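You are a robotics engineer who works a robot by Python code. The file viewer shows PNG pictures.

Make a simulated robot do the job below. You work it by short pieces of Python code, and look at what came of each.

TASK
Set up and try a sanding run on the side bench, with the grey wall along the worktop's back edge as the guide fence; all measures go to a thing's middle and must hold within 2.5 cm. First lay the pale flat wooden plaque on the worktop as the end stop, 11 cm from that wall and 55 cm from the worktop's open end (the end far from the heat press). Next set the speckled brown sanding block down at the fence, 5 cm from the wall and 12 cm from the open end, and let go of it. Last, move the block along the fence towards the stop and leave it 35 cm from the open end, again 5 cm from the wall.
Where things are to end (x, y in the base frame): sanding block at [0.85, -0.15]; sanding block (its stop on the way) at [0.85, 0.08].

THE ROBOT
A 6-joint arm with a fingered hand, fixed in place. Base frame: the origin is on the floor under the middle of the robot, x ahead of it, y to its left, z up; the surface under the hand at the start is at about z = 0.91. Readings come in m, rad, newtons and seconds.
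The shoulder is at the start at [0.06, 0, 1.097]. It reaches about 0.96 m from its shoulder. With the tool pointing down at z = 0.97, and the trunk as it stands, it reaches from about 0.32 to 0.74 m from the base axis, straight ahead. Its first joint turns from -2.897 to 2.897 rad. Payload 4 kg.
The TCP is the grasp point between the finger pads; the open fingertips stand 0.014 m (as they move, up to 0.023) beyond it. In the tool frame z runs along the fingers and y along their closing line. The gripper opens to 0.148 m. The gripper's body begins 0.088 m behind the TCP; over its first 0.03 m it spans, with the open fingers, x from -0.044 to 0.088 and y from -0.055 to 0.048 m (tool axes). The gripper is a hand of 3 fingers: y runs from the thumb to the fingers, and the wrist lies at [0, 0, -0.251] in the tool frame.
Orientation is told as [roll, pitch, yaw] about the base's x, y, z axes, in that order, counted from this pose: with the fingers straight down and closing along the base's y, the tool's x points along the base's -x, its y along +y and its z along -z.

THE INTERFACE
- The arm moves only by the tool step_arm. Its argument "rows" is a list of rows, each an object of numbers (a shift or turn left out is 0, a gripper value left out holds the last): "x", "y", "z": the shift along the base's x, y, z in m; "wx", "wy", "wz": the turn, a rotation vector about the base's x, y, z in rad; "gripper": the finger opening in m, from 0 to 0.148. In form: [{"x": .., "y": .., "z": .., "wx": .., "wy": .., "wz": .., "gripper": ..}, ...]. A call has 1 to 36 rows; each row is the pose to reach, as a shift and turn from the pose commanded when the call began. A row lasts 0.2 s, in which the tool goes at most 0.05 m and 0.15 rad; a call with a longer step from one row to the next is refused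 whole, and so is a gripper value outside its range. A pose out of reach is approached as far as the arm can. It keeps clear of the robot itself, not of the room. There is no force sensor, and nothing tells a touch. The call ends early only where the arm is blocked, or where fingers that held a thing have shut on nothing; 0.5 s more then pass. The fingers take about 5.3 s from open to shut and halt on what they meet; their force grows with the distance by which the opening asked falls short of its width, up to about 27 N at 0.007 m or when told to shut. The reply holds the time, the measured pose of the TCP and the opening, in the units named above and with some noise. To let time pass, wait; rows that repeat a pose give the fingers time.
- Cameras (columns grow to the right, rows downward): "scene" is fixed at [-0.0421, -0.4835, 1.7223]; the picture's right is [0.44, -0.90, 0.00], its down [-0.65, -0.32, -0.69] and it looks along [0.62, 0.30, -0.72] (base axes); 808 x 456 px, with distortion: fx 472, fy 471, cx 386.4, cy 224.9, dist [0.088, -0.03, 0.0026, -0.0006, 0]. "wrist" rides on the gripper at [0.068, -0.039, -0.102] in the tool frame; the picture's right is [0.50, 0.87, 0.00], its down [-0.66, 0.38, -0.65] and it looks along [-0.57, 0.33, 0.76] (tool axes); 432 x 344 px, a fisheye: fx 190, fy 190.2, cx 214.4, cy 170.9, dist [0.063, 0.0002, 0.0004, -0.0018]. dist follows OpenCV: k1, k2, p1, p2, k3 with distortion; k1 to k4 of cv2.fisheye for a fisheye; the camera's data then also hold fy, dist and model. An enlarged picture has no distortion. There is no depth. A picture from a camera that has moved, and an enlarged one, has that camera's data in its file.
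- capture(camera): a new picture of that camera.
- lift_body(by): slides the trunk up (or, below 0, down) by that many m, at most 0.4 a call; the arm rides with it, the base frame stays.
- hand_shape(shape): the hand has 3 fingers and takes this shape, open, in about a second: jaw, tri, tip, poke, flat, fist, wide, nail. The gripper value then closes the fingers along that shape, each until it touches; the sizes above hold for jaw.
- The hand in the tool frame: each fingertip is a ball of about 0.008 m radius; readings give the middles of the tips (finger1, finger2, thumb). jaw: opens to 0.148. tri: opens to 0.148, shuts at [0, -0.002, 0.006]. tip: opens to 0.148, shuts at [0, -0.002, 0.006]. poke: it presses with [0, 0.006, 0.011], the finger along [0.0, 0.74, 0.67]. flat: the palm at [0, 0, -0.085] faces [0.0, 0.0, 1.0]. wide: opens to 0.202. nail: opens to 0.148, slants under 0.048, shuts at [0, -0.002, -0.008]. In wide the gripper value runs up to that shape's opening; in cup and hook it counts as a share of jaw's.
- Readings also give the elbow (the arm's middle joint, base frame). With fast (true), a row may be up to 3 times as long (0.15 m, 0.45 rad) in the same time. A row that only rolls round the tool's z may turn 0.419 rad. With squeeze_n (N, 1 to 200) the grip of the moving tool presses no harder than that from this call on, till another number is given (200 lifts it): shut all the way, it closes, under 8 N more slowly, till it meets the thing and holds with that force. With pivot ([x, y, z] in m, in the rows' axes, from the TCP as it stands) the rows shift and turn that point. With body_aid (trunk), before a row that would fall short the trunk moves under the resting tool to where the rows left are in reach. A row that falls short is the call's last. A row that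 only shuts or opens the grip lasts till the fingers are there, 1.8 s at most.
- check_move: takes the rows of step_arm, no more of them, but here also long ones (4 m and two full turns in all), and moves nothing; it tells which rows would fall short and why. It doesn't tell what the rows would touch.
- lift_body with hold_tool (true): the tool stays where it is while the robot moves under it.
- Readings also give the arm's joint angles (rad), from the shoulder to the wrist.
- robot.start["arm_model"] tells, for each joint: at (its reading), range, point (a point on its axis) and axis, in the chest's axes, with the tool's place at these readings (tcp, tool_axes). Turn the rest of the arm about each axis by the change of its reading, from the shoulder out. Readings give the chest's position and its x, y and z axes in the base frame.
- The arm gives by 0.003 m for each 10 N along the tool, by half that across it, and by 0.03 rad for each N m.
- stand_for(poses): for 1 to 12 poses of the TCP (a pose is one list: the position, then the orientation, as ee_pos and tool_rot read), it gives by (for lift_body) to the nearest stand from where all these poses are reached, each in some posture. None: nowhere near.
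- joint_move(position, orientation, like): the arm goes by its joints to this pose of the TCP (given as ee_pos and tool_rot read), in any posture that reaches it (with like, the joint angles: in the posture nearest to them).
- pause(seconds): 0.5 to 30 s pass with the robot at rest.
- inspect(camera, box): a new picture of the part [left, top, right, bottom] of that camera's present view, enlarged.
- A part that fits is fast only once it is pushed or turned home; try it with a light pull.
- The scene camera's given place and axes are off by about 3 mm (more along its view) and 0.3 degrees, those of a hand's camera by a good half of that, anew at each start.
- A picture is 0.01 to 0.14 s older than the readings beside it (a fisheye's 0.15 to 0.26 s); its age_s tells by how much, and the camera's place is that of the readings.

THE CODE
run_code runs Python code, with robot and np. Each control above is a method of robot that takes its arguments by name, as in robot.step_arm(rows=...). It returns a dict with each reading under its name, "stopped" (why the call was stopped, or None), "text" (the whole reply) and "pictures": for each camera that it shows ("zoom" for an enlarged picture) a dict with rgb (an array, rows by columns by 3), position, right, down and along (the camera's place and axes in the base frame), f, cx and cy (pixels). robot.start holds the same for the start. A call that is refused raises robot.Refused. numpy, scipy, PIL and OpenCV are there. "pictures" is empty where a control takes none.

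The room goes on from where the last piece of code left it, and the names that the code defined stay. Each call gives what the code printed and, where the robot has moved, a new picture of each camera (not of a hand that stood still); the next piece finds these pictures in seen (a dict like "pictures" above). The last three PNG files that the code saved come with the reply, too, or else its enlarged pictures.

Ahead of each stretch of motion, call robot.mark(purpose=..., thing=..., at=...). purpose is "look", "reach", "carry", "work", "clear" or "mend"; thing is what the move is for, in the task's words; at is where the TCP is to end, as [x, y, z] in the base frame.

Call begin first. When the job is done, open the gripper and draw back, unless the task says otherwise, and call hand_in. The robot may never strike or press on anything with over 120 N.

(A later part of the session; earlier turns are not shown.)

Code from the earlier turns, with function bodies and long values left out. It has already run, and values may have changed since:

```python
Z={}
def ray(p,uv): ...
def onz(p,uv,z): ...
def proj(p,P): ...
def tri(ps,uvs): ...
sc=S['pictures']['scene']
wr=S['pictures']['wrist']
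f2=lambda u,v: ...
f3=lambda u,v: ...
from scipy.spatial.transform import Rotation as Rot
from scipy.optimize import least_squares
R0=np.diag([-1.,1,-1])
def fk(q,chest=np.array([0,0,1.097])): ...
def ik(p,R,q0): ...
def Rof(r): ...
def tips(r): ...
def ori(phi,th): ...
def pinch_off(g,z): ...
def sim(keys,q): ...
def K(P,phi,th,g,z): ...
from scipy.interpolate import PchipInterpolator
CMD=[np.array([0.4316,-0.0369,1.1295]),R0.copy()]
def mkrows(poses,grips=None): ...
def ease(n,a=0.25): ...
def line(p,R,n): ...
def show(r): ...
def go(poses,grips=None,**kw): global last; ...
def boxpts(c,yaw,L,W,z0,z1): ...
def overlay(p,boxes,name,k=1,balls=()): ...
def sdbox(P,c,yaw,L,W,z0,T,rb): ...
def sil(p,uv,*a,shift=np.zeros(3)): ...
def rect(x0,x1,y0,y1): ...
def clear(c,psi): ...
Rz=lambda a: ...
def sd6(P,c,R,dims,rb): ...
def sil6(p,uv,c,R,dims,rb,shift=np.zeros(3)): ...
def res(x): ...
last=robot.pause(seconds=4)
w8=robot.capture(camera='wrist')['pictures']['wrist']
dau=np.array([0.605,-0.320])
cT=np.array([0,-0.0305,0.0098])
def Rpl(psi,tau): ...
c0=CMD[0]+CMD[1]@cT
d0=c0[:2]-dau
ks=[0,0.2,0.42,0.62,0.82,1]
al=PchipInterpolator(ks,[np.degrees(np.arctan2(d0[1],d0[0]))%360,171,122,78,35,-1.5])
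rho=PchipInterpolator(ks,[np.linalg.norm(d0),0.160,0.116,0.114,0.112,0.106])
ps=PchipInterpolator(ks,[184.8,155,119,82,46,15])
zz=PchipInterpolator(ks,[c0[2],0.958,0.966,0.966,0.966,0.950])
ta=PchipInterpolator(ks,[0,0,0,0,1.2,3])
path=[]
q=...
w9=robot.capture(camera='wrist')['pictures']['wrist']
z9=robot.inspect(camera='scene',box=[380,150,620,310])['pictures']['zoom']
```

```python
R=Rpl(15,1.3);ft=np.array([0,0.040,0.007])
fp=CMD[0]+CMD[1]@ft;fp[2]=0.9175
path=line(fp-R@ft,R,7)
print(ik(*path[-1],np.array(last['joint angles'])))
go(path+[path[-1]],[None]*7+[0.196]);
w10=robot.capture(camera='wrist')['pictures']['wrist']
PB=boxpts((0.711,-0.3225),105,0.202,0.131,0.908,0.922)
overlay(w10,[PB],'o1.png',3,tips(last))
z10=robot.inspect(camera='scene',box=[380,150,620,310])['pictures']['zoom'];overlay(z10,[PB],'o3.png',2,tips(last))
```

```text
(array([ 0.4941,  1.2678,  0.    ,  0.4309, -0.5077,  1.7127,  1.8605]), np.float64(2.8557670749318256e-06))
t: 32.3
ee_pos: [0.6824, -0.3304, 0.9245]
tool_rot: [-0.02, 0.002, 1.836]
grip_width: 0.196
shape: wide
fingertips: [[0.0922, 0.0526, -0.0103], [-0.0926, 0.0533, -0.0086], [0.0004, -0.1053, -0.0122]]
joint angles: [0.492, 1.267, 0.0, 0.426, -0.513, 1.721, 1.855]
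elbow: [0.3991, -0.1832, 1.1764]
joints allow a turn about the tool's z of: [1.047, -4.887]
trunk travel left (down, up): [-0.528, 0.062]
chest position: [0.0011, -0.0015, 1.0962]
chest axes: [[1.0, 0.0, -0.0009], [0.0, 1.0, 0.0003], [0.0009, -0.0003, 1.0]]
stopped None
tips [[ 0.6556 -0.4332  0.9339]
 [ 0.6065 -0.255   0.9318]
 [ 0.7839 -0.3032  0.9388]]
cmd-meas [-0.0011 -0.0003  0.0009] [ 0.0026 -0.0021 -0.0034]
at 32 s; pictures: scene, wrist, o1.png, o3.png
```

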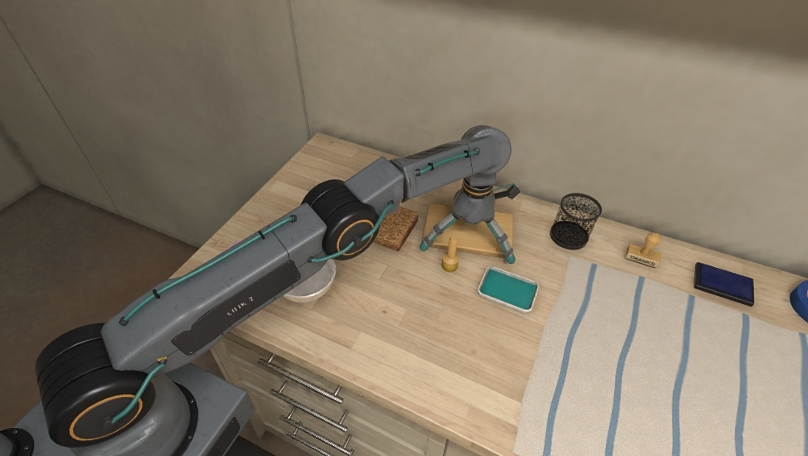

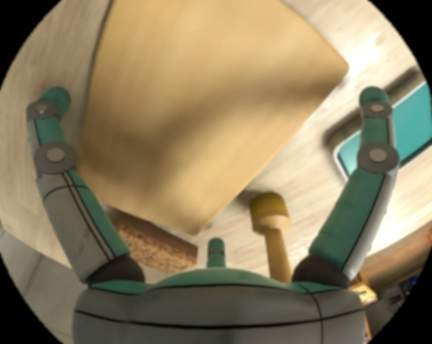

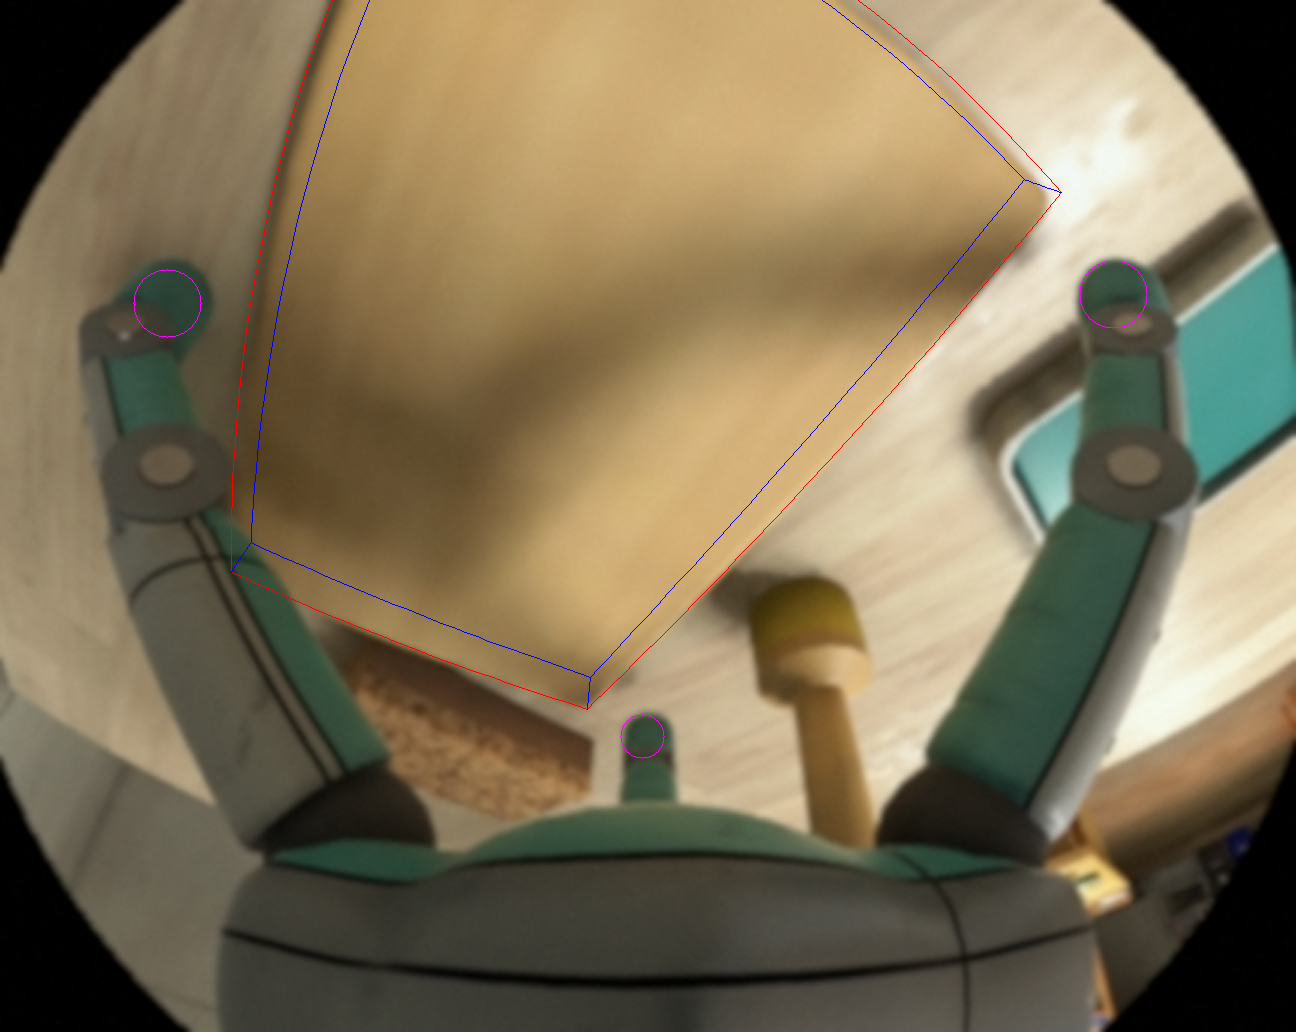

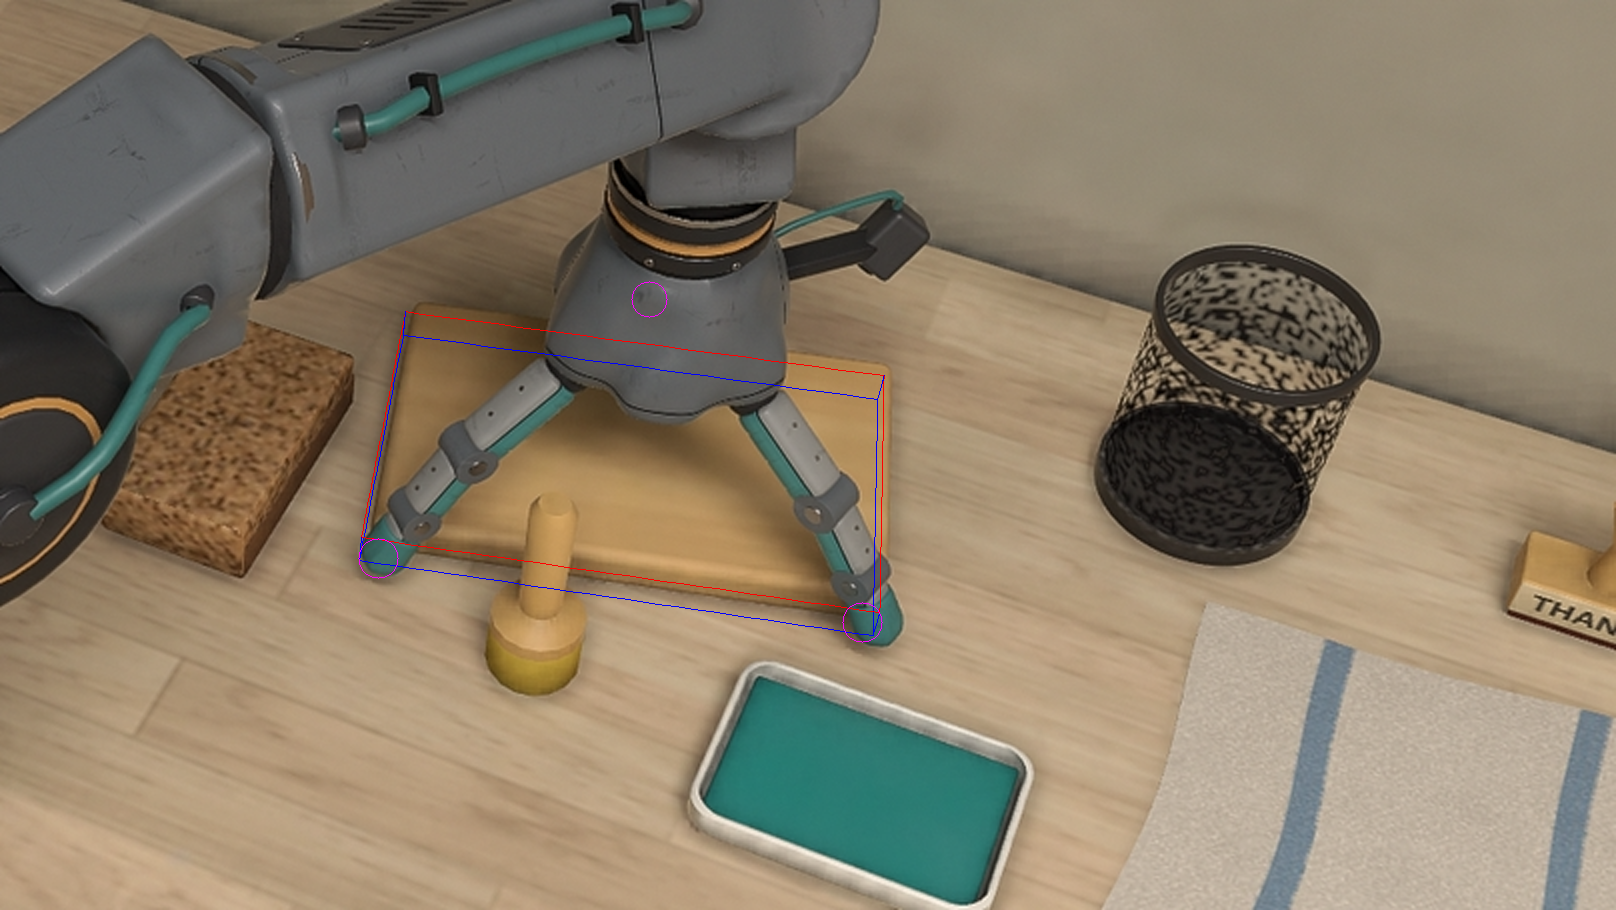

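```python
print('dauber top',tri([Z['mid'],w9],[(256,64),f3(826,775)]))
ft=np.array([0,0.050,-0.006])
N=200;ss=np.linspace(0,1,N+1)
psi_s=15*(1-np.clip(ss/0.75,0,1))
def track(beta):
    a=np.radians(psi_s+beta);d=np.cumsum(np.c_[np.cos(a),np.sin(a)],0);d-=d[0];return np.array([0.711,-0.3225])+d*(0.791-0.711)/d[-1,0]
C=track(-23.5);print(C[-1])
path=[];q=np.array(last['joint angles'])
def add(c,psi,back,z,tau):
    global q
    a=np.radians(psi);F=np.r_[c-back*np.array([np.cos(a),np.sin(a)]),z];R=Rpl(psi,tau);p=F-R@ft;path.append((p,R));q,e=ik(p,R,q)
    top=R.T@(np.array([0.605,-0.320,0.999])-p)
    print(F.round(3),round(tau,1),q.round(2),round(e,4),'dauber top in tool',top.round(3))
for back,z,tau in((0.080,0.9265,1.4),(0.0785,0.9215,1.6),(0.076,0.918,2.2)): add(C[0],15,back,z,tau)
for s_ in ease(14,0.2):
    i=int(round(min(s_,1)*N));add(C[i],psi_s[i],0.0725,0.9176,3.2+22.8*s_)
print(robot.check_move(rows=mkrows(path))['text'])
```

```text
dauber top (array([ 0.6028, -0.3225,  0.9994]), [0.0007, 0.0007])
[ 0.791  -0.3484]
[ 0.634 -0.343  0.926] 1.4 [ 0.49  1.27 -0.    0.44 -0.5   1.7   1.87] 0.0 dauber top in tool [-0.03   0.07  -0.079]
[ 0.635 -0.343  0.922] 1.6 [ 0.49  1.28 -0.    0.44 -0.49  1.69  1.87] 0.0 dauber top in tool [-0.03   0.071 -0.084]
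[ 0.638 -0.342  0.918] 2.2 [ 0.49  1.28 -0.    0.45 -0.48  1.66  1.88] 0.0 dauber top in tool [-0.03   0.073 -0.088]
[ 0.642 -0.341  0.918] 3.6 [ 0.49  1.27  0.    0.46 -0.45  1.63  1.89] 0.0 dauber top in tool [-0.03   0.075 -0.089]
[ 0.646 -0.341  0.918] 4.7 [ 0.5   1.27  0.    0.46 -0.43  1.62  1.91] 0.0 dauber top in tool [-0.03   0.078 -0.09 ]
[ 0.652 -0.34   0.918] 6.5 [ 0.5   1.27  0.    0.46 -0.39  1.58  1.95] 0.0 dauber top in tool [-0.029  0.083 -0.092]
[ 0.659 -0.339  0.918] 8.5 [ 0.5   1.26  0.    0.48 -0.35  1.53  1.99] 0.0 dauber top in tool [-0.029  0.087 -0.094]
[ 0.666 -0.339  0.918] 10.5 [ 0.51  1.25  0.    0.5  -0.31  1.48  2.03] 0.0 dauber top in tool [-0.028  0.091 -0.096]
[ 0.673 -0.339  0.918] 12.6 [ 0.51  1.24  0.    0.52 -0.27  1.43  2.07] 0.0 dauber top in tool [-0.027  0.096 -0.1  ]
[ 0.68  -0.339  0.918] 14.6 [ 0.51  1.23  0.    0.54 -0.23  1.37  2.11] 0.0 dauber top in tool [-0.025  0.1   -0.103]
[ 0.687 -0.339  0.918] 16.6 [ 0.51  1.22  0.    0.57 -0.19  1.31  2.15] 0.0 dauber top in tool [-0.023  0.104 -0.107]
[ 0.694 -0.339  0.918] 18.7 [ 0.51  1.21  0.    0.6  -0.16  1.25  2.19] 0.0 dauber top in tool [-0.022  0.108 -0.111]
[ 0.701 -0.341  0.918] 20.7 [ 0.52  1.2   0.    0.62 -0.12  1.19  2.22] 0.0 dauber top in tool [-0.021  0.111 -0.116]
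[ 0.707 -0.343  0.918] 22.7 [ 0.52  1.2   0.    0.63 -0.08  1.15  2.21] 0.0 dauber top in tool [-0.023  0.113 -0.121]
[ 0.713 -0.346  0.918] 24.5 [ 0.52  1.2   0.    0.63 -0.04  1.12  2.2 ] 0.0 dauber top in tool [-0.026  0.115 -0.125]
[ 0.717 -0.348  0.918] 25.6 [ 0.53  1.2   0.    0.63 -0.02  1.1   2.2 ] 0.0 dauber top in tool [-0.028  0.116 -0.128]
[ 0.718 -0.348  0.918] 26.0 [ 0.53  1.2   0.    0.63 -0.02  1.09  2.19] 0.0 dauber top in tool [-0.028  0.116 -0.129]
every row is in reach
fingertips at the last pose, as now bent (base frame): [[0.714, -0.44, 0.92], [0.715, -0.256, 0.919], [0.856, -0.348, 0.991]]
at 32 s; pictures: scene, wrist
```

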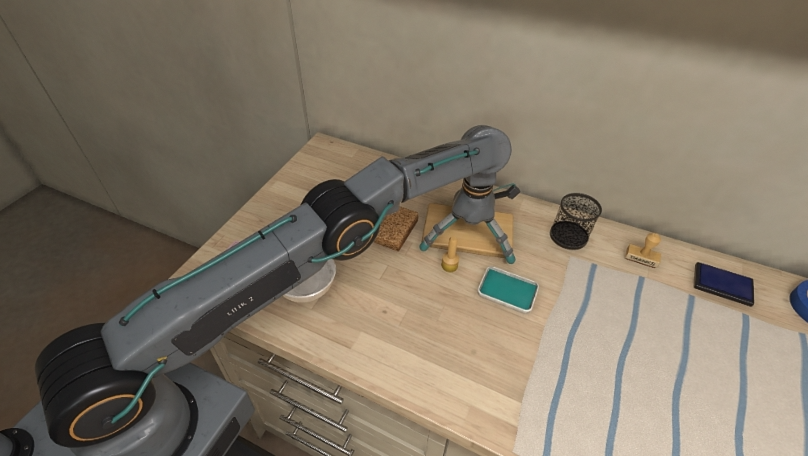

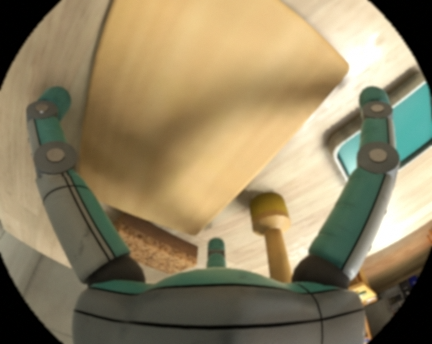

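```python
robot.mark(purpose='work',thing='pale flat wooden plaque',at=[float(x) for x in path[-1][0]])
go(path,0.185);
w11=robot.capture(camera='wrist')['pictures']['wrist']
PB=boxpts((0.79,-0.35),90,0.202,0.131,0.908,0.922)
WALL=boxpts((0.589,-0.4),90,1.2,0.622,0.908,0.908)
overlay(w11,[PB,WALL],'o1.png',3,tips(last))
z11=robot.inspect(camera='scene',box=[380,150,620,310])['pictures']['zoom'];overlay(z11,[PB,WALL],'o3.png',2,tips(last))
```

```text
t: 36.1
ee_pos: [0.7652, -0.3488, 0.9351]
tool_rot: [-0.448, 0.002, 1.571]
grip_width: 0.1851
shape: wide
fingertips: [[0.0871, 0.0513, -0.0057], [-0.0865, 0.0512, -0.0057], [0.0003, -0.0994, -0.0058]]
joint angles: [0.529, 1.199, 0.0, 0.628, -0.023, 1.098, 2.192]
elbow: [0.3882, -0.1896, 1.2042]
joints allow a turn about the tool's z of: [0.698, -5.061]
trunk travel left (down, up): [-0.528, 0.062]
chest position: [0.0009, -0.0015, 1.0962]
chest axes: [[1.0, 0.0, -0.0008], [0.0, 1.0, 0.0003], [0.0008, -0.0003, 1.0]]
stopped None
tips [[ 0.7165 -0.4359  0.9182]
 [ 0.7166 -0.2623  0.9179]
 [ 0.8523 -0.349   0.9834]]
cmd-meas [ 0.0009  0.0004 -0.001 ] [ 0.002  -0.0058 -0.0002]
at 36 s; pictures: scene, wrist, o1.png, o3.png
```

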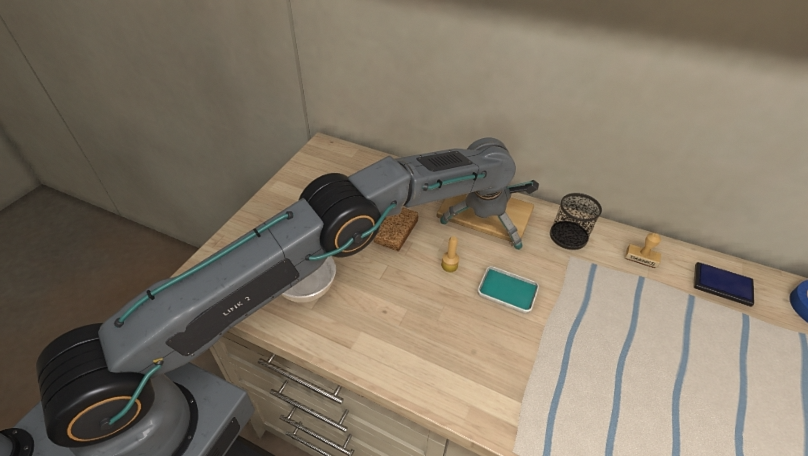

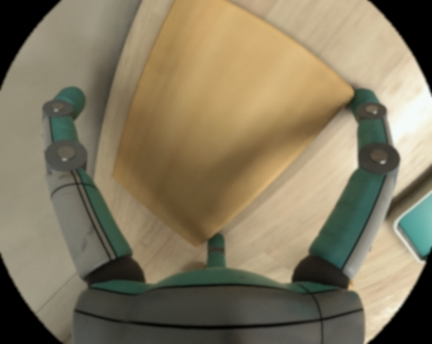

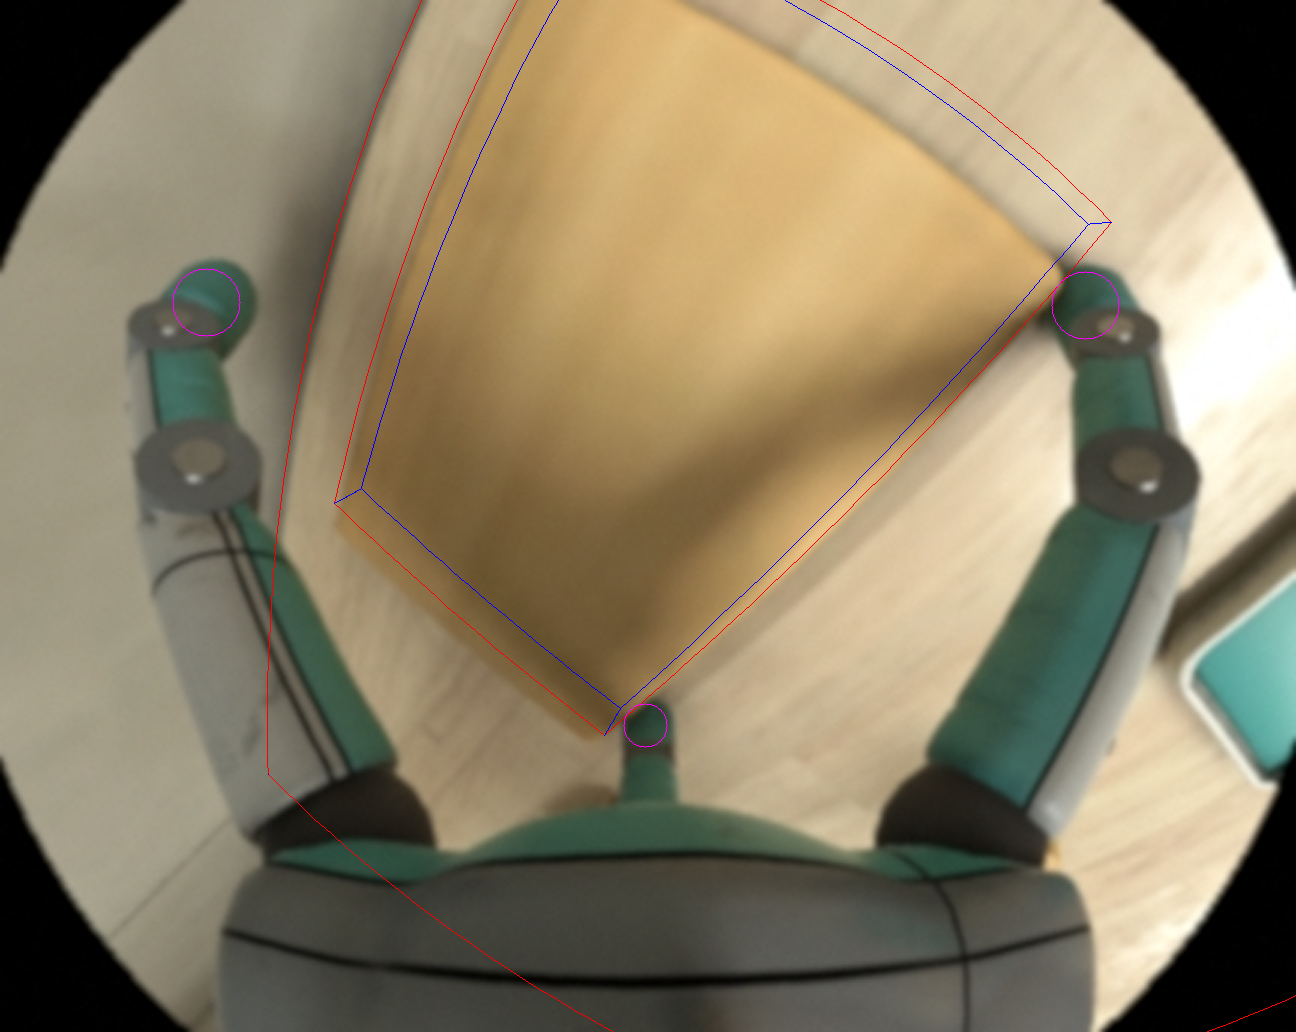

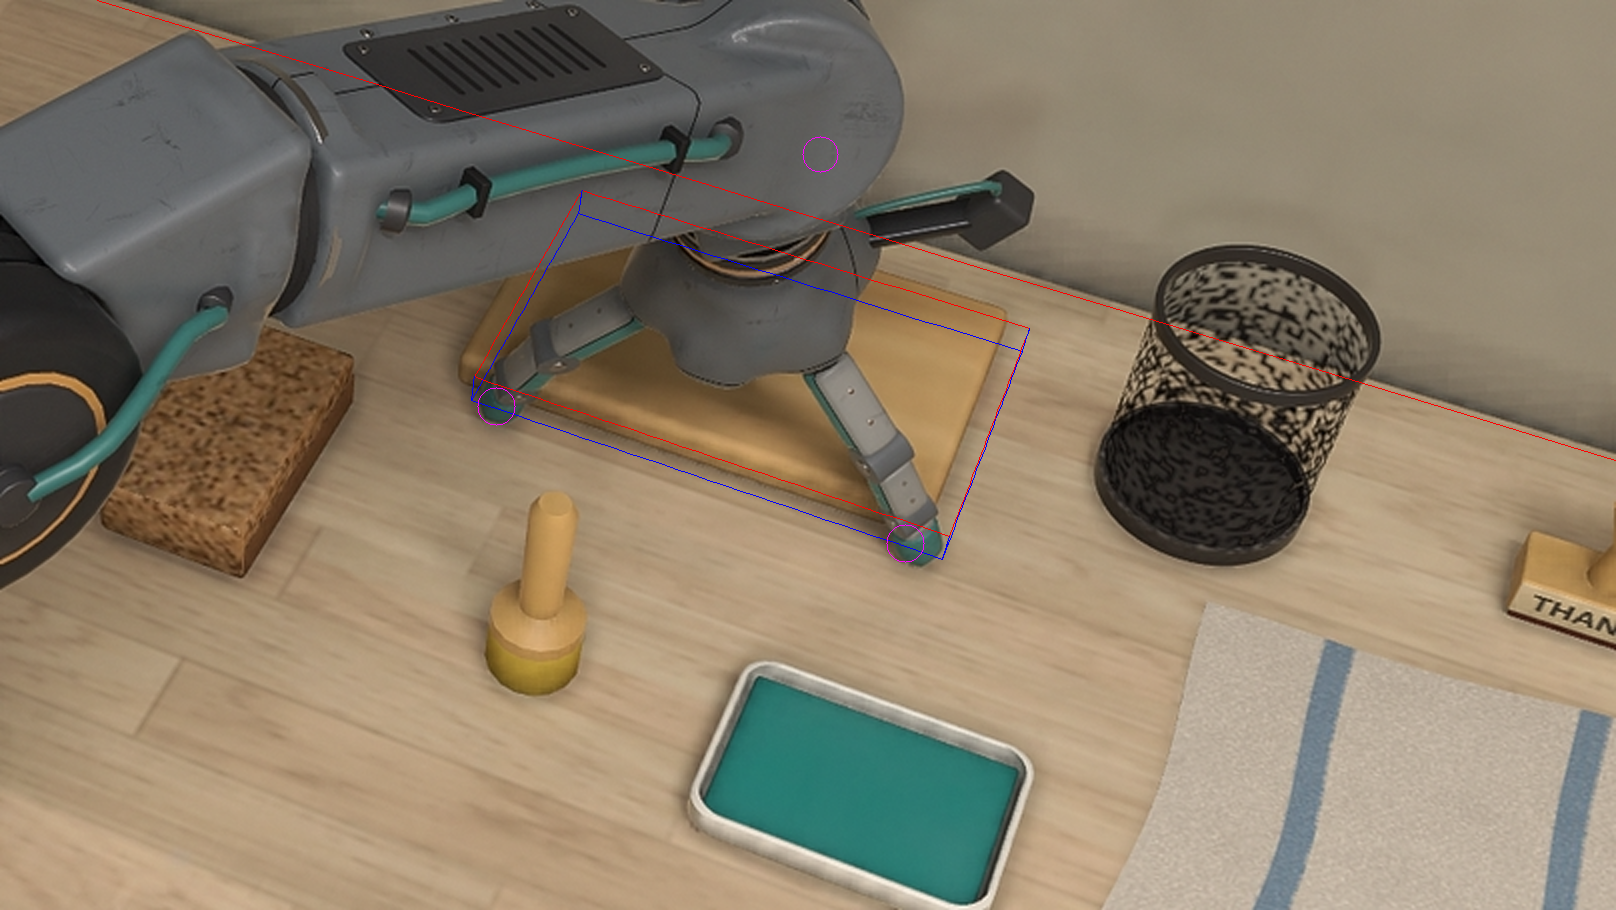

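```python
ew=[f3(*u) for u in [(530,5),(425,220),(345,500),(360,560),(570,728),(700,660),(1000,350),(1030,240),(850,100),(690,8)]]
s=least_squares(lambda x:sil(w11,ew,x[:2],x[2],x[3],x[4],0.908,0.014,0.004),[0.79,-0.34,90,.2,.13],x_scale=[.001,.001,1,.001,.001]);print('plaque (wrist)',s.x,np.sqrt(np.mean(s.fun**2)))
print('wall (wrist)',onz(w11,[f3(428,2),f3(335,260),f3(282,500)],0.908))
print('plaque (scene)',onz(z11,[f2(1008,310),f2(460,358)],0.922).mean(0),'end/wall (scene)',onz(Z['back'],[(70,59)],0.908))
print('back corner',tri([Z['back'],w9],[(70,59),f3(40,648)]),onz(w9,[f3(40,648)],0.908),onz(wr,[f3(690,662),f3(1083,258)],0.908))
print('block w9',onz(w9,[f3(333,672),f3(520,763),f3(593,722)],0.933),'w10',onz(w10,[f3(593,740)],0.908),onz(w10,[f3(590,778),f3(352,672)],0.933),'w8',onz(w8,[f3(1222,497),f3(1272,615)],0.933))
print('block scene',onz(Z['block'],[(371,89),(514,136),(397,326),(245,273)],0.933))
```

```text
plaque (wrist) [ 0.7879 -0.3353 90.7974  0.204   0.1315] 0.0008180245491563286
wall (wrist) [[ 0.8964 -0.413   0.908 ]
 [ 0.8962 -0.3255  0.908 ]
 [ 0.899  -0.202   0.908 ]]
plaque (scene) [ 0.7973 -0.3399  0.922 ] end/wall (scene) [[0.9052 0.2003 0.908 ]]
back corner (array([0.8932, 0.1939, 0.9116]), [0.0051, 0.0051]) [[0.8895 0.1924 0.908 ]] [[0.7499 0.2002 0.908 ]
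 [0.2762 0.1989 0.908 ]]
block w9 [[ 0.6889 -0.1371  0.933 ]
 [ 0.5834 -0.1433  0.933 ]
 [ 0.589  -0.2077  0.933 ]] w10 [[ 0.5866 -0.2036  0.908 ]] [[ 0.5961 -0.2153  0.933 ]
 [ 0.6974 -0.2109  0.933 ]] w8 [[ 0.5427 -0.211   0.933 ]
 [ 0.6943 -0.2027  0.933 ]]
block scene [[ 0.7028 -0.1415  0.933 ]
 [ 0.7034 -0.2031  0.933 ]
 [ 0.5937 -0.2038  0.933 ]
 [ 0.5927 -0.1416  0.933 ]]
at 36 s; pictures: none, as the robot has not moved
```

```python
def orib(phi,th=75,roll=-150): return Rot.from_euler('ZYZ',[phi,-th,roll],degrees=True).as_matrix()@R0
offb=pinch_off(0.129,0.009)
def Kb(P,phi,th=75,roll=-150):
    R=orib(phi,th,roll);return (np.array(P)-R@offb,R)
T=np.array([[.071,.041,.006],[-.071,.041,.006],[0,-.082,.006],[.08,-.046,-.105]])
for roll in (-149,-151):
    p,R=Kb((0.6425,-0.173,0.9225),-90,75,roll);print(roll,p+T@R.T)
preb=Kb((0.6425,-0.165,0.975),-90)
qb,e=ik(*preb,np.array([-0.13,1.0,0,1.39,2.41,-1.74,0.82]));print(qb,e)
for dp in ([-0.05,0.09,0.13],[-0.04,0.08,0.11],[-0.06,0.12,0.13]):
    up=(CMD[0]+dp,CMD[1]);qa,e=ik(*up,np.array(last['joint angles']));print(dp,qa,e)
    for s_ in np.linspace(0,1,11):
        p,R,_=fk(qa+(qb-qa)*s_);W=p+T@R.T
        print(p.round(3),'maxx',W[:,0].max().round(3),'minz',W[:,2].min().round(3),'dauber',np.linalg.norm(W-[.603,-.322,1.0],axis=1).min().round(3),'cup',np.linalg.norm(W-[.81,-.537,1.0],axis=1).min().round(3))
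sim([preb,Kb((0.6425,-0.173,0.9225),-90),Kb((0.79,-0.07,0.95),-40),Kb((0.846,0.08,0.9225),0),Kb((0.846,-0.15,0.9225),0)],qb);
```

```text
-149 [[ 0.6446 -0.2007  1.0375]
 [ 0.5714 -0.1692  0.9199]
 [ 0.7134 -0.1686  0.9175]
 [ 0.7238 -0.0839  1.0304]]
-151 [[ 0.6404 -0.2007  1.0375]
 [ 0.5716 -0.1686  0.9175]
 [ 0.7136 -0.1692  0.9199]
 [ 0.7209 -0.0846  1.0331]]
[-0.1309  0.9907  0.      1.4059  2.3905 -1.7663  0.8522] 2.838760277599871e-07
[-0.05, 0.09, 0.13] [ 0.4412  0.7591 -0.      1.1452 -0.0061  0.9782  2.308 ] 7.029397376862133e-06
[ 0.716 -0.258  1.064] maxx 0.792 minz 1.041 dauber 0.089 cup 0.247
[ 0.776 -0.227  1.069] maxx 0.844 minz 1.034 dauber 0.16 cup 0.244
[ 0.822 -0.206  1.079] maxx 0.88 minz 1.031 dauber 0.218 cup 0.259
[ 0.854 -0.196  1.087] maxx 0.904 minz 1.028 dauber 0.254 cup 0.273
[ 0.868 -0.196  1.089] maxx 0.916 minz 1.022 dauber 0.267 cup 0.279
[ 0.864 -0.201  1.083] maxx 0.915 minz 1.009 dauber 0.257 cup 0.278
[ 0.842 -0.208  1.069] maxx 0.902 minz 0.991 dauber 0.23 cup 0.277
[ 0.805 -0.21   1.051] maxx 0.875 minz 0.972 dauber 0.195 cup 0.287
[ 0.756 -0.204  1.032] maxx 0.834 minz 0.958 dauber 0.164 cup 0.313
[ 0.699 -0.189  1.018] maxx 0.779 minz 0.956 dauber 0.149 cup 0.351
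[ 0.642 -0.166  1.012] maxx 0.722 minz 0.971 dauber 0.162 cup 0.389
[-0.04, 0.08, 0.11] [ 0.4489  0.815  -0.      1.099   0.0027  0.9692  2.2978] 6.806357978574594e-06
[ 0.726 -0.268  1.044] maxx 0.802 minz 1.021 dauber 0.093 cup 0.231
[ 0.785 -0.236  1.051] maxx 0.853 minz 1.015 dauber 0.164 cup 0.231
[ 0.83  -0.214  1.062] maxx 0.888 minz 1.014 dauber 0.22 cup 0.248
[ 0.86  -0.203  1.072] maxx 0.911 minz 1.013 dauber 0.255 cup 0.263
[ 0.873 -0.202  1.076] maxx 0.921 minz 1.008 dauber 0.266 cup 0.27
[ 0.868 -0.206  1.072] maxx 0.919 minz 0.998 dauber 0.255 cup 0.27
[ 0.845 -0.211  1.06 ] maxx 0.905 minz 0.982 dauber 0.228 cup 0.271
[ 0.807 -0.212  1.044] maxx 0.877 minz 0.965 dauber 0.193 cup 0.283
[ 0.757 -0.206  1.027] maxx 0.835 minz 0.953 dauber 0.162 cup 0.31
[ 0.7   -0.19   1.016] maxx 0.779 minz 0.954 dauber 0.149 cup 0.35
[ 0.642 -0.166  1.012] maxx 0.722 minz 0.971 dauber 0.162 cup 0.389
[-0.06, 0.12, 0.13] [ 0.4019  0.6961 -0.      1.268   0.0115  0.8984  2.3602] 8.15624366246813e-06
[ 0.706 -0.228  1.064] maxx 0.782 minz 1.041 dauber 0.083 cup 0.278
[ 0.764 -0.201  1.069] maxx 0.832 minz 1.034 dauber 0.154 cup 0.272
[ 0.81  -0.184  1.079] maxx 0.869 minz 1.031 dauber 0.211 cup 0.281
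[ 0.841 -0.178  1.087] maxx 0.893 minz 1.028 dauber 0.246 cup 0.289
[ 0.855 -0.182  1.089] maxx 0.904 minz 1.022 dauber 0.257 cup 0.291
[ 0.852 -0.19   1.083] maxx 0.904 minz 1.009 dauber 0.248 cup 0.287
[ 0.832 -0.2    1.07 ] maxx 0.892 minz 0.992 dauber 0.223 cup 0.286
[ 0.797 -0.204  1.052] maxx 0.867 minz 0.974 dauber 0.191 cup 0.295
[ 0.75  -0.201  1.034] maxx 0.828 minz 0.96 dauber 0.163 cup 0.319
[ 0.696 -0.188  1.02 ] maxx 0.776 minz 0.958 dauber 0.149 cup 0.354
[ 0.642 -0.166  1.012] maxx 0.722 minz 0.971 dauber 0.162 cup 0.389
[-0.12  1.04  0.    1.4   2.37 -1.75  0.88] 0.0 elbow [0.41 0.04 1.26] wrist [0.64 0.07 1.05]
[-0.12  1.09  0.    1.39  2.35 -1.73  0.91] 0.0 elbow [0.42 0.04 1.25] wrist [0.64 0.07 1.02]
[-0.17  1.02  0.    1.51  1.92 -1.43  0.82] 0.0 elbow [0.41 0.06 1.27] wrist [0.61 0.1  1.04]
[-0.16  0.97  0.    1.57  1.4  -1.13  0.81] 0.0 elbow [0.4  0.05 1.29] wrist [0.61 0.09 1.05]
[-0.16  0.97  0.    1.63  0.95 -1.    0.97] 0.0 elbow [0.4  0.06 1.29] wrist [0.59 0.09 1.04]
[-0.15  1.02  0.    1.56  0.44 -0.89  1.17] 0.0 elbow [0.41 0.05 1.27] wrist [0.6  0.08 1.02]
[ 0.06  1.01 -0.    1.59  0.15 -0.9   1.33] 0.0 elbow [ 0.41 -0.02  1.27] wrist [ 0.6  -0.03  1.02]
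[ 0.27  1.05 -0.    1.5  -0.16 -0.86  1.5 ] 0.0 elbow [ 0.41 -0.1   1.26] wrist [ 0.6  -0.15  1.02]
at 36 s; pictures: none, as the robot has not moved
```

```python
from scipy.optimize import minimize
from scipy.interpolate import BSpline
ROLL=-150.7
preb=Kb((0.6425,-0.168,0.970),-90,75,ROLL)
qb,e=ik(*preb,qb);q0,e=ik(CMD[0],CMD[1],np.array(last['joint angles']))
q1,e=ik(CMD[0]+[-0.025,0.02,0.075],CMD[1],q0);print(q1,e)
q4,e=ik(*Kb((0.648,-0.165,1.02),-88,73,ROLL),qb)
print('geodesic',np.linalg.norm(Rot.from_matrix(preb[1]@CMD[1].T).as_rotvec()))
Tw=np.array([[.087,.05,-.006],[-.087,.05,-.006],[0,-.1,-.006],[.071,.041,.006],[-.071,.041,.006],[0,-.082,.006],[.08,-.046,-.105],[0,.04,-.09],[.06,.035,-.05],[-.06,.035,-.05]])
def curve(x):
    a=np.insert(x[:6],2,0);b=np.insert(x[6:],2,0)
    return BSpline([0,0,0,0,1/3,2/3,1,1,1,1],np.array([q0,q1,a,b,q4,qb]),3)
def evalp(x,n=25):
    Q=curve(x)(np.linspace(0,1,n));F=[fk(q) for q in Q]
    P=np.array([f[0] for f in F]);Rs=np.array([f[1] for f in F]);W=P[:,None]+np.einsum('nij,kj->nki',Rs,Tw)
    dr=Rot.from_matrix(Rs[1:]@Rs[:-1].transpose(0,2,1)).magnitude();dp=np.linalg.norm(np.diff(P,axis=0),axis=1)
    return Q,P,Rs,W,dr,dp
def cost(x):
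    Q,P,Rs,W,dr,dp=evalp(x)
    c=24*(np.sum(dr**2)+12*np.sum(dp**2)+0.1*np.sum(np.diff(Q,axis=0)**2))
    c+=3e3*np.sum(np.maximum(W[3:,:,0]-0.835,0)**2)+3e3*np.sum(np.maximum(0.10-np.linalg.norm(W-[.603,-.322,1.0],axis=2),0)**2)+3e3*np.sum(np.maximum(0.99-W[5:-3,:,2],0)**2)
    return c
x0=np.array([0.33,0.55,1.55,0.1,0.4,1.9,0.05,0.55,1.95,1.0,-0.9,1.0])
so=minimize(cost,x0,method='L-BFGS-B',options=dict(maxiter=30));print(so.x,so.fun)
Q,P,Rs,W,dr,dp=evalp(so.x,401)
L=np.r_[0,np.cumsum(np.sqrt((dr/0.13)**2+(dp/0.04)**2+(np.abs(np.diff(Q,axis=0)).max(1)/0.35)**2))];print(dr.sum(),dp.sum(),L[-1])
n=32;us=np.interp(ease(n,0.15)*L[-1],L,np.linspace(0,1,401))
Qs=curve(so.x)(us);path=[fk(q)[:2] for q in Qs];path=[(p,Rot.from_matrix(R).as_matrix()) for p,R in path];path[-1]=preb
prev=(CMD[0],CMD[1])
for q,(p,R) in zip(Qs,path):
    W=p+Tw@R.T;print(q.round(2),p.round(3),'maxx',W[:,0].max().round(3),'minz',W[:,2].min().round(3),'dau',np.linalg.norm(W-[.603,-.322,1.0],axis=1).min().round(3),Rot.from_matrix(R@prev[1].T).magnitude().round(3) if hasattr(Rot.from_matrix(R).magnitude(),'round') else round(Rot.from_matrix(R@prev[1].T).magnitude(),3));prev=(p,R)
print(robot.check_move(rows=mkrows(path+[Kb((0.79,-0.07,0.95),-40),Kb((0.846,0.08,0.9225),0),Kb((0.846,-0.15,0.9225),0)]))['text'])
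```

```text
[ 0.5212  0.9885 -0.      0.8531 -0.0119  1.0749  2.2041] 3.9059713301815915e-06
geodesic 1.5533341152794746
[ 0.5005  0.6259  1.6053  0.591  -0.0178  1.7189  0.1361  0.4249  2.0771
  1.6085 -0.5727  0.9588] 9.562130614578153
2.034651052089874 0.34748055484658774 20.572283020749946
[ 0.53  1.19 -0.    0.64 -0.02  1.09  2.2 ] [ 0.765 -0.348  0.937] maxx 0.853 minz 0.914 dau 0.091 0.0
[ 0.53  1.17 -0.    0.66 -0.01  1.08  2.19] [ 0.764 -0.346  0.946] maxx 0.851 minz 0.922 dau 0.089 0.003
[ 0.53  1.13 -0.    0.71 -0.    1.06  2.19] [ 0.761 -0.343  0.959] maxx 0.848 minz 0.935 dau 0.088 0.012
[ 0.52  1.07 -0.    0.78  0.02  1.02  2.17] [ 0.759 -0.339  0.977] maxx 0.845 minz 0.95 dau 0.089 0.032
[ 0.52  1.01 -0.    0.88  0.07  0.94  2.14] [ 0.758 -0.334  0.995] maxx 0.841 minz 0.965 dau 0.093 0.057
[ 0.51  0.95 -0.    0.98  0.13  0.84  2.09] [ 0.757 -0.329  1.011] maxx 0.838 minz 0.977 dau 0.098 0.072
[ 0.51  0.89 -0.    1.07  0.2   0.72  2.03] [ 0.757 -0.324  1.024] maxx 0.834 minz 0.985 dau 0.102 0.076
[ 0.5   0.84 -0.    1.17  0.28  0.61  1.97] [ 0.756 -0.319  1.036] maxx 0.83 minz 0.991 dau 0.106 0.078
[ 0.49  0.8  -0.    1.26  0.36  0.49  1.91] [ 0.754 -0.314  1.046] maxx 0.824 minz 0.995 dau 0.109 0.079
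[ 0.47  0.75 -0.    1.35  0.45  0.36  1.84] [ 0.75  -0.309  1.055] maxx 0.817 minz 0.997 dau 0.111 0.079
[ 0.46  0.71 -0.    1.44  0.55  0.23  1.76] [ 0.743 -0.304  1.062] maxx 0.809 minz 0.999 dau 0.112 0.078
[ 0.43  0.67 -0.    1.53  0.66  0.11  1.68] [ 0.735 -0.297  1.068] maxx 0.799 minz 1.0 dau 0.111 0.076
[ 0.41  0.63 -0.    1.62  0.77 -0.01  1.59] [ 0.724 -0.288  1.072] maxx 0.788 minz 1.0 dau 0.11 0.073
[ 0.37  0.59 -0.    1.7   0.9  -0.12  1.5 ] [ 0.712 -0.278  1.074] maxx 0.777 minz 0.998 dau 0.107 0.07
[ 0.34  0.56  0.    1.76  1.02 -0.23  1.41] [ 0.7   -0.267  1.074] maxx 0.767 minz 0.997 dau 0.105 0.07
[ 0.3   0.55  0.    1.81  1.15 -0.33  1.32] [ 0.689 -0.258  1.072] maxx 0.758 minz 0.994 dau 0.102 0.073
[ 0.26  0.54  0.    1.84  1.27 -0.43  1.24] [ 0.68  -0.25   1.071] maxx 0.752 minz 0.992 dau 0.101 0.076
[ 0.21  0.54  0.    1.86  1.39 -0.54  1.16] [ 0.672 -0.243  1.069] maxx 0.747 minz 0.99 dau 0.101 0.081
[ 0.17  0.55  0.    1.85  1.51 -0.65  1.1 ] [ 0.667 -0.238  1.067] maxx 0.745 minz 0.99 dau 0.101 0.084
[ 0.13  0.57  0.    1.84  1.63 -0.76  1.04] [ 0.664 -0.234  1.066] maxx 0.745 minz 0.99 dau 0.101 0.087
[ 0.1   0.6   0.    1.81  1.73 -0.87  0.99] [ 0.662 -0.231  1.065] maxx 0.746 minz 0.99 dau 0.101 0.088
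[ 0.06  0.63  0.    1.77  1.83 -0.99  0.95] [ 0.66  -0.227  1.064] maxx 0.746 minz 0.992 dau 0.102 0.088
[ 0.03  0.67  0.    1.73  1.92 -1.1   0.91] [ 0.658 -0.222  1.063] maxx 0.746 minz 0.993 dau 0.105 0.087
[ 0.    0.71  0.    1.68  2.01 -1.21  0.88] [ 0.656 -0.216  1.061] maxx 0.746 minz 0.994 dau 0.111 0.086
[-0.03  0.75  0.    1.63  2.09 -1.32  0.86] [ 0.654 -0.208  1.058] maxx 0.745 minz 0.994 dau 0.118 0.085
[-0.05  0.79  0.    1.58  2.17 -1.43  0.84] [ 0.652 -0.199  1.054] maxx 0.743 minz 0.993 dau 0.127 0.084
[-0.08  0.84  0.    1.52  2.24 -1.54  0.82] [ 0.65  -0.19   1.047] maxx 0.74 minz 0.991 dau 0.138 0.082
[-0.1   0.89  0.    1.47  2.31 -1.63  0.82] [ 0.648 -0.18   1.039] maxx 0.736 minz 0.986 dau 0.148 0.073
[-0.12  0.94  0.    1.44  2.35 -1.7   0.83] [ 0.646 -0.173  1.029] maxx 0.733 minz 0.979 dau 0.156 0.054
[-0.12  0.97  0.    1.42  2.37 -1.74  0.85] [ 0.644 -0.17   1.018] maxx 0.731 minz 0.97 dau 0.162 0.032
[-0.13  0.99  0.    1.41  2.38 -1.76  0.86] [ 0.643 -0.169  1.01 ] maxx 0.73 minz 0.962 dau 0.158 0.013
[-0.13  1.    0.    1.41  2.38 -1.76  0.87] [ 0.642 -0.169  1.007] maxx 0.729 minz 0.959 dau 0.157 0.003
every row is in reach
fingertips at the last pose, as now bent (base frame): [[0.867, -0.15, 1.059], [0.828, -0.237, 0.913], [0.828, -0.063, 0.913]]
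at 36 s; pictures: scene, wrist
```

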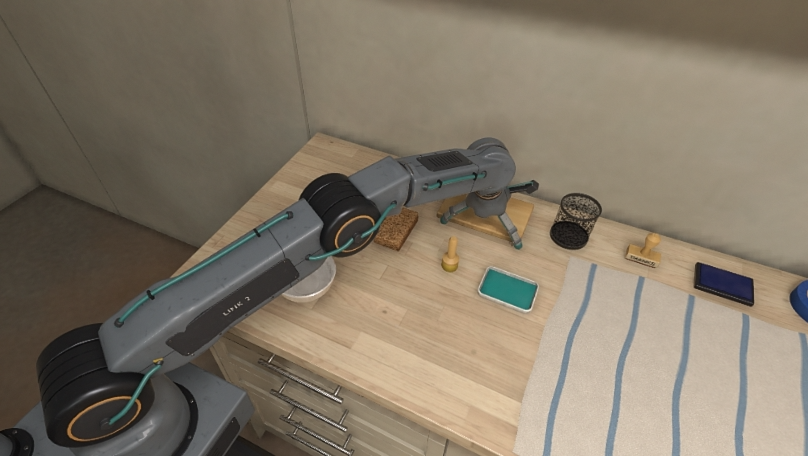

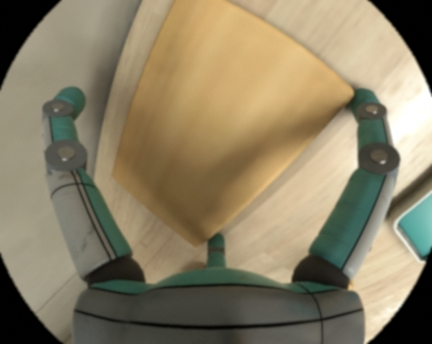

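```python
for n in (26,27,28,29):
    us=np.interp(ease(n,0.15)*L[-1],L,np.linspace(0,1,401));Qs=curve(so.x)(us)
    if np.abs(Qs[:,5]).min()>0.025: break
print(n,np.sort(np.abs(Qs[:,5]))[:2])
path=[fk(q)[:2] for q in Qs];path=[(p,Rot.from_matrix(R).as_matrix()) for p,R in path];path[-1]=preb
for i,dx in enumerate((0.003,0.004,0.003,0.001)): path[i]=(path[i][0]-[dx,0,0],path[i][1])
gb=Kb((0.6425,-0.173,0.9225),-90,75,ROLL)
robot.mark(purpose='reach',thing='speckled brown sanding block',at=[float(x) for x in gb[0]])
go(path,[None]*5+[0.148]*(n-5));
w12=robot.capture(camera='wrist')['pictures']['wrist']
PB=boxpts((0.788,-0.336),90.8,0.202,0.131,0.908,0.922);BB=boxpts((0.6425,-0.173),0.3,0.11,0.062,0.908,0.933)
overlay(w12,[PB,BB],'o1.png',3,tips(last))
z12=robot.inspect(camera='scene',box=[340,140,600,300])['pictures']['zoom'];overlay(z12,[PB,BB],'o3.png',2,tips(last))
```

```text
26 [0.0703 0.0728]
t: 42.6
ee_pos: [0.6436, -0.1681, 1.0072]
tool_rot: [1.076, 1.002, 2.713]
grip_width: 0.1477
shape: wide
fingertips: [[0.0711, 0.0411, 0.0061], [-0.0715, 0.0406, 0.0055], [-0.0001, -0.0835, 0.006]]
joint angles: [-0.126, 0.995, 0.0, 1.412, 2.384, -1.763, 0.873]
elbow: [0.4087, 0.0436, 1.2767]
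joints allow a turn about the tool's z of: [2.094, -3.84]
trunk travel left (down, up): [-0.528, 0.062]
chest position: [0.0008, -0.0003, 1.0967]
chest axes: [[1.0, 0.0, -0.0009], [0.0, 1.0, -0.0005], [0.0009, 0.0005, 1.0]]
stopped None
tips [[ 0.6426 -0.195   1.085 ]
 [ 0.5732 -0.1624  0.9648]
 [ 0.7163 -0.1635  0.966 ]]
cmd-meas [-0.0015 -0.0006  0.0001] [ 0.0032 -0.0011  0.0016]
at 43 s; pictures: scene, wrist, o1.png, o3.png
```

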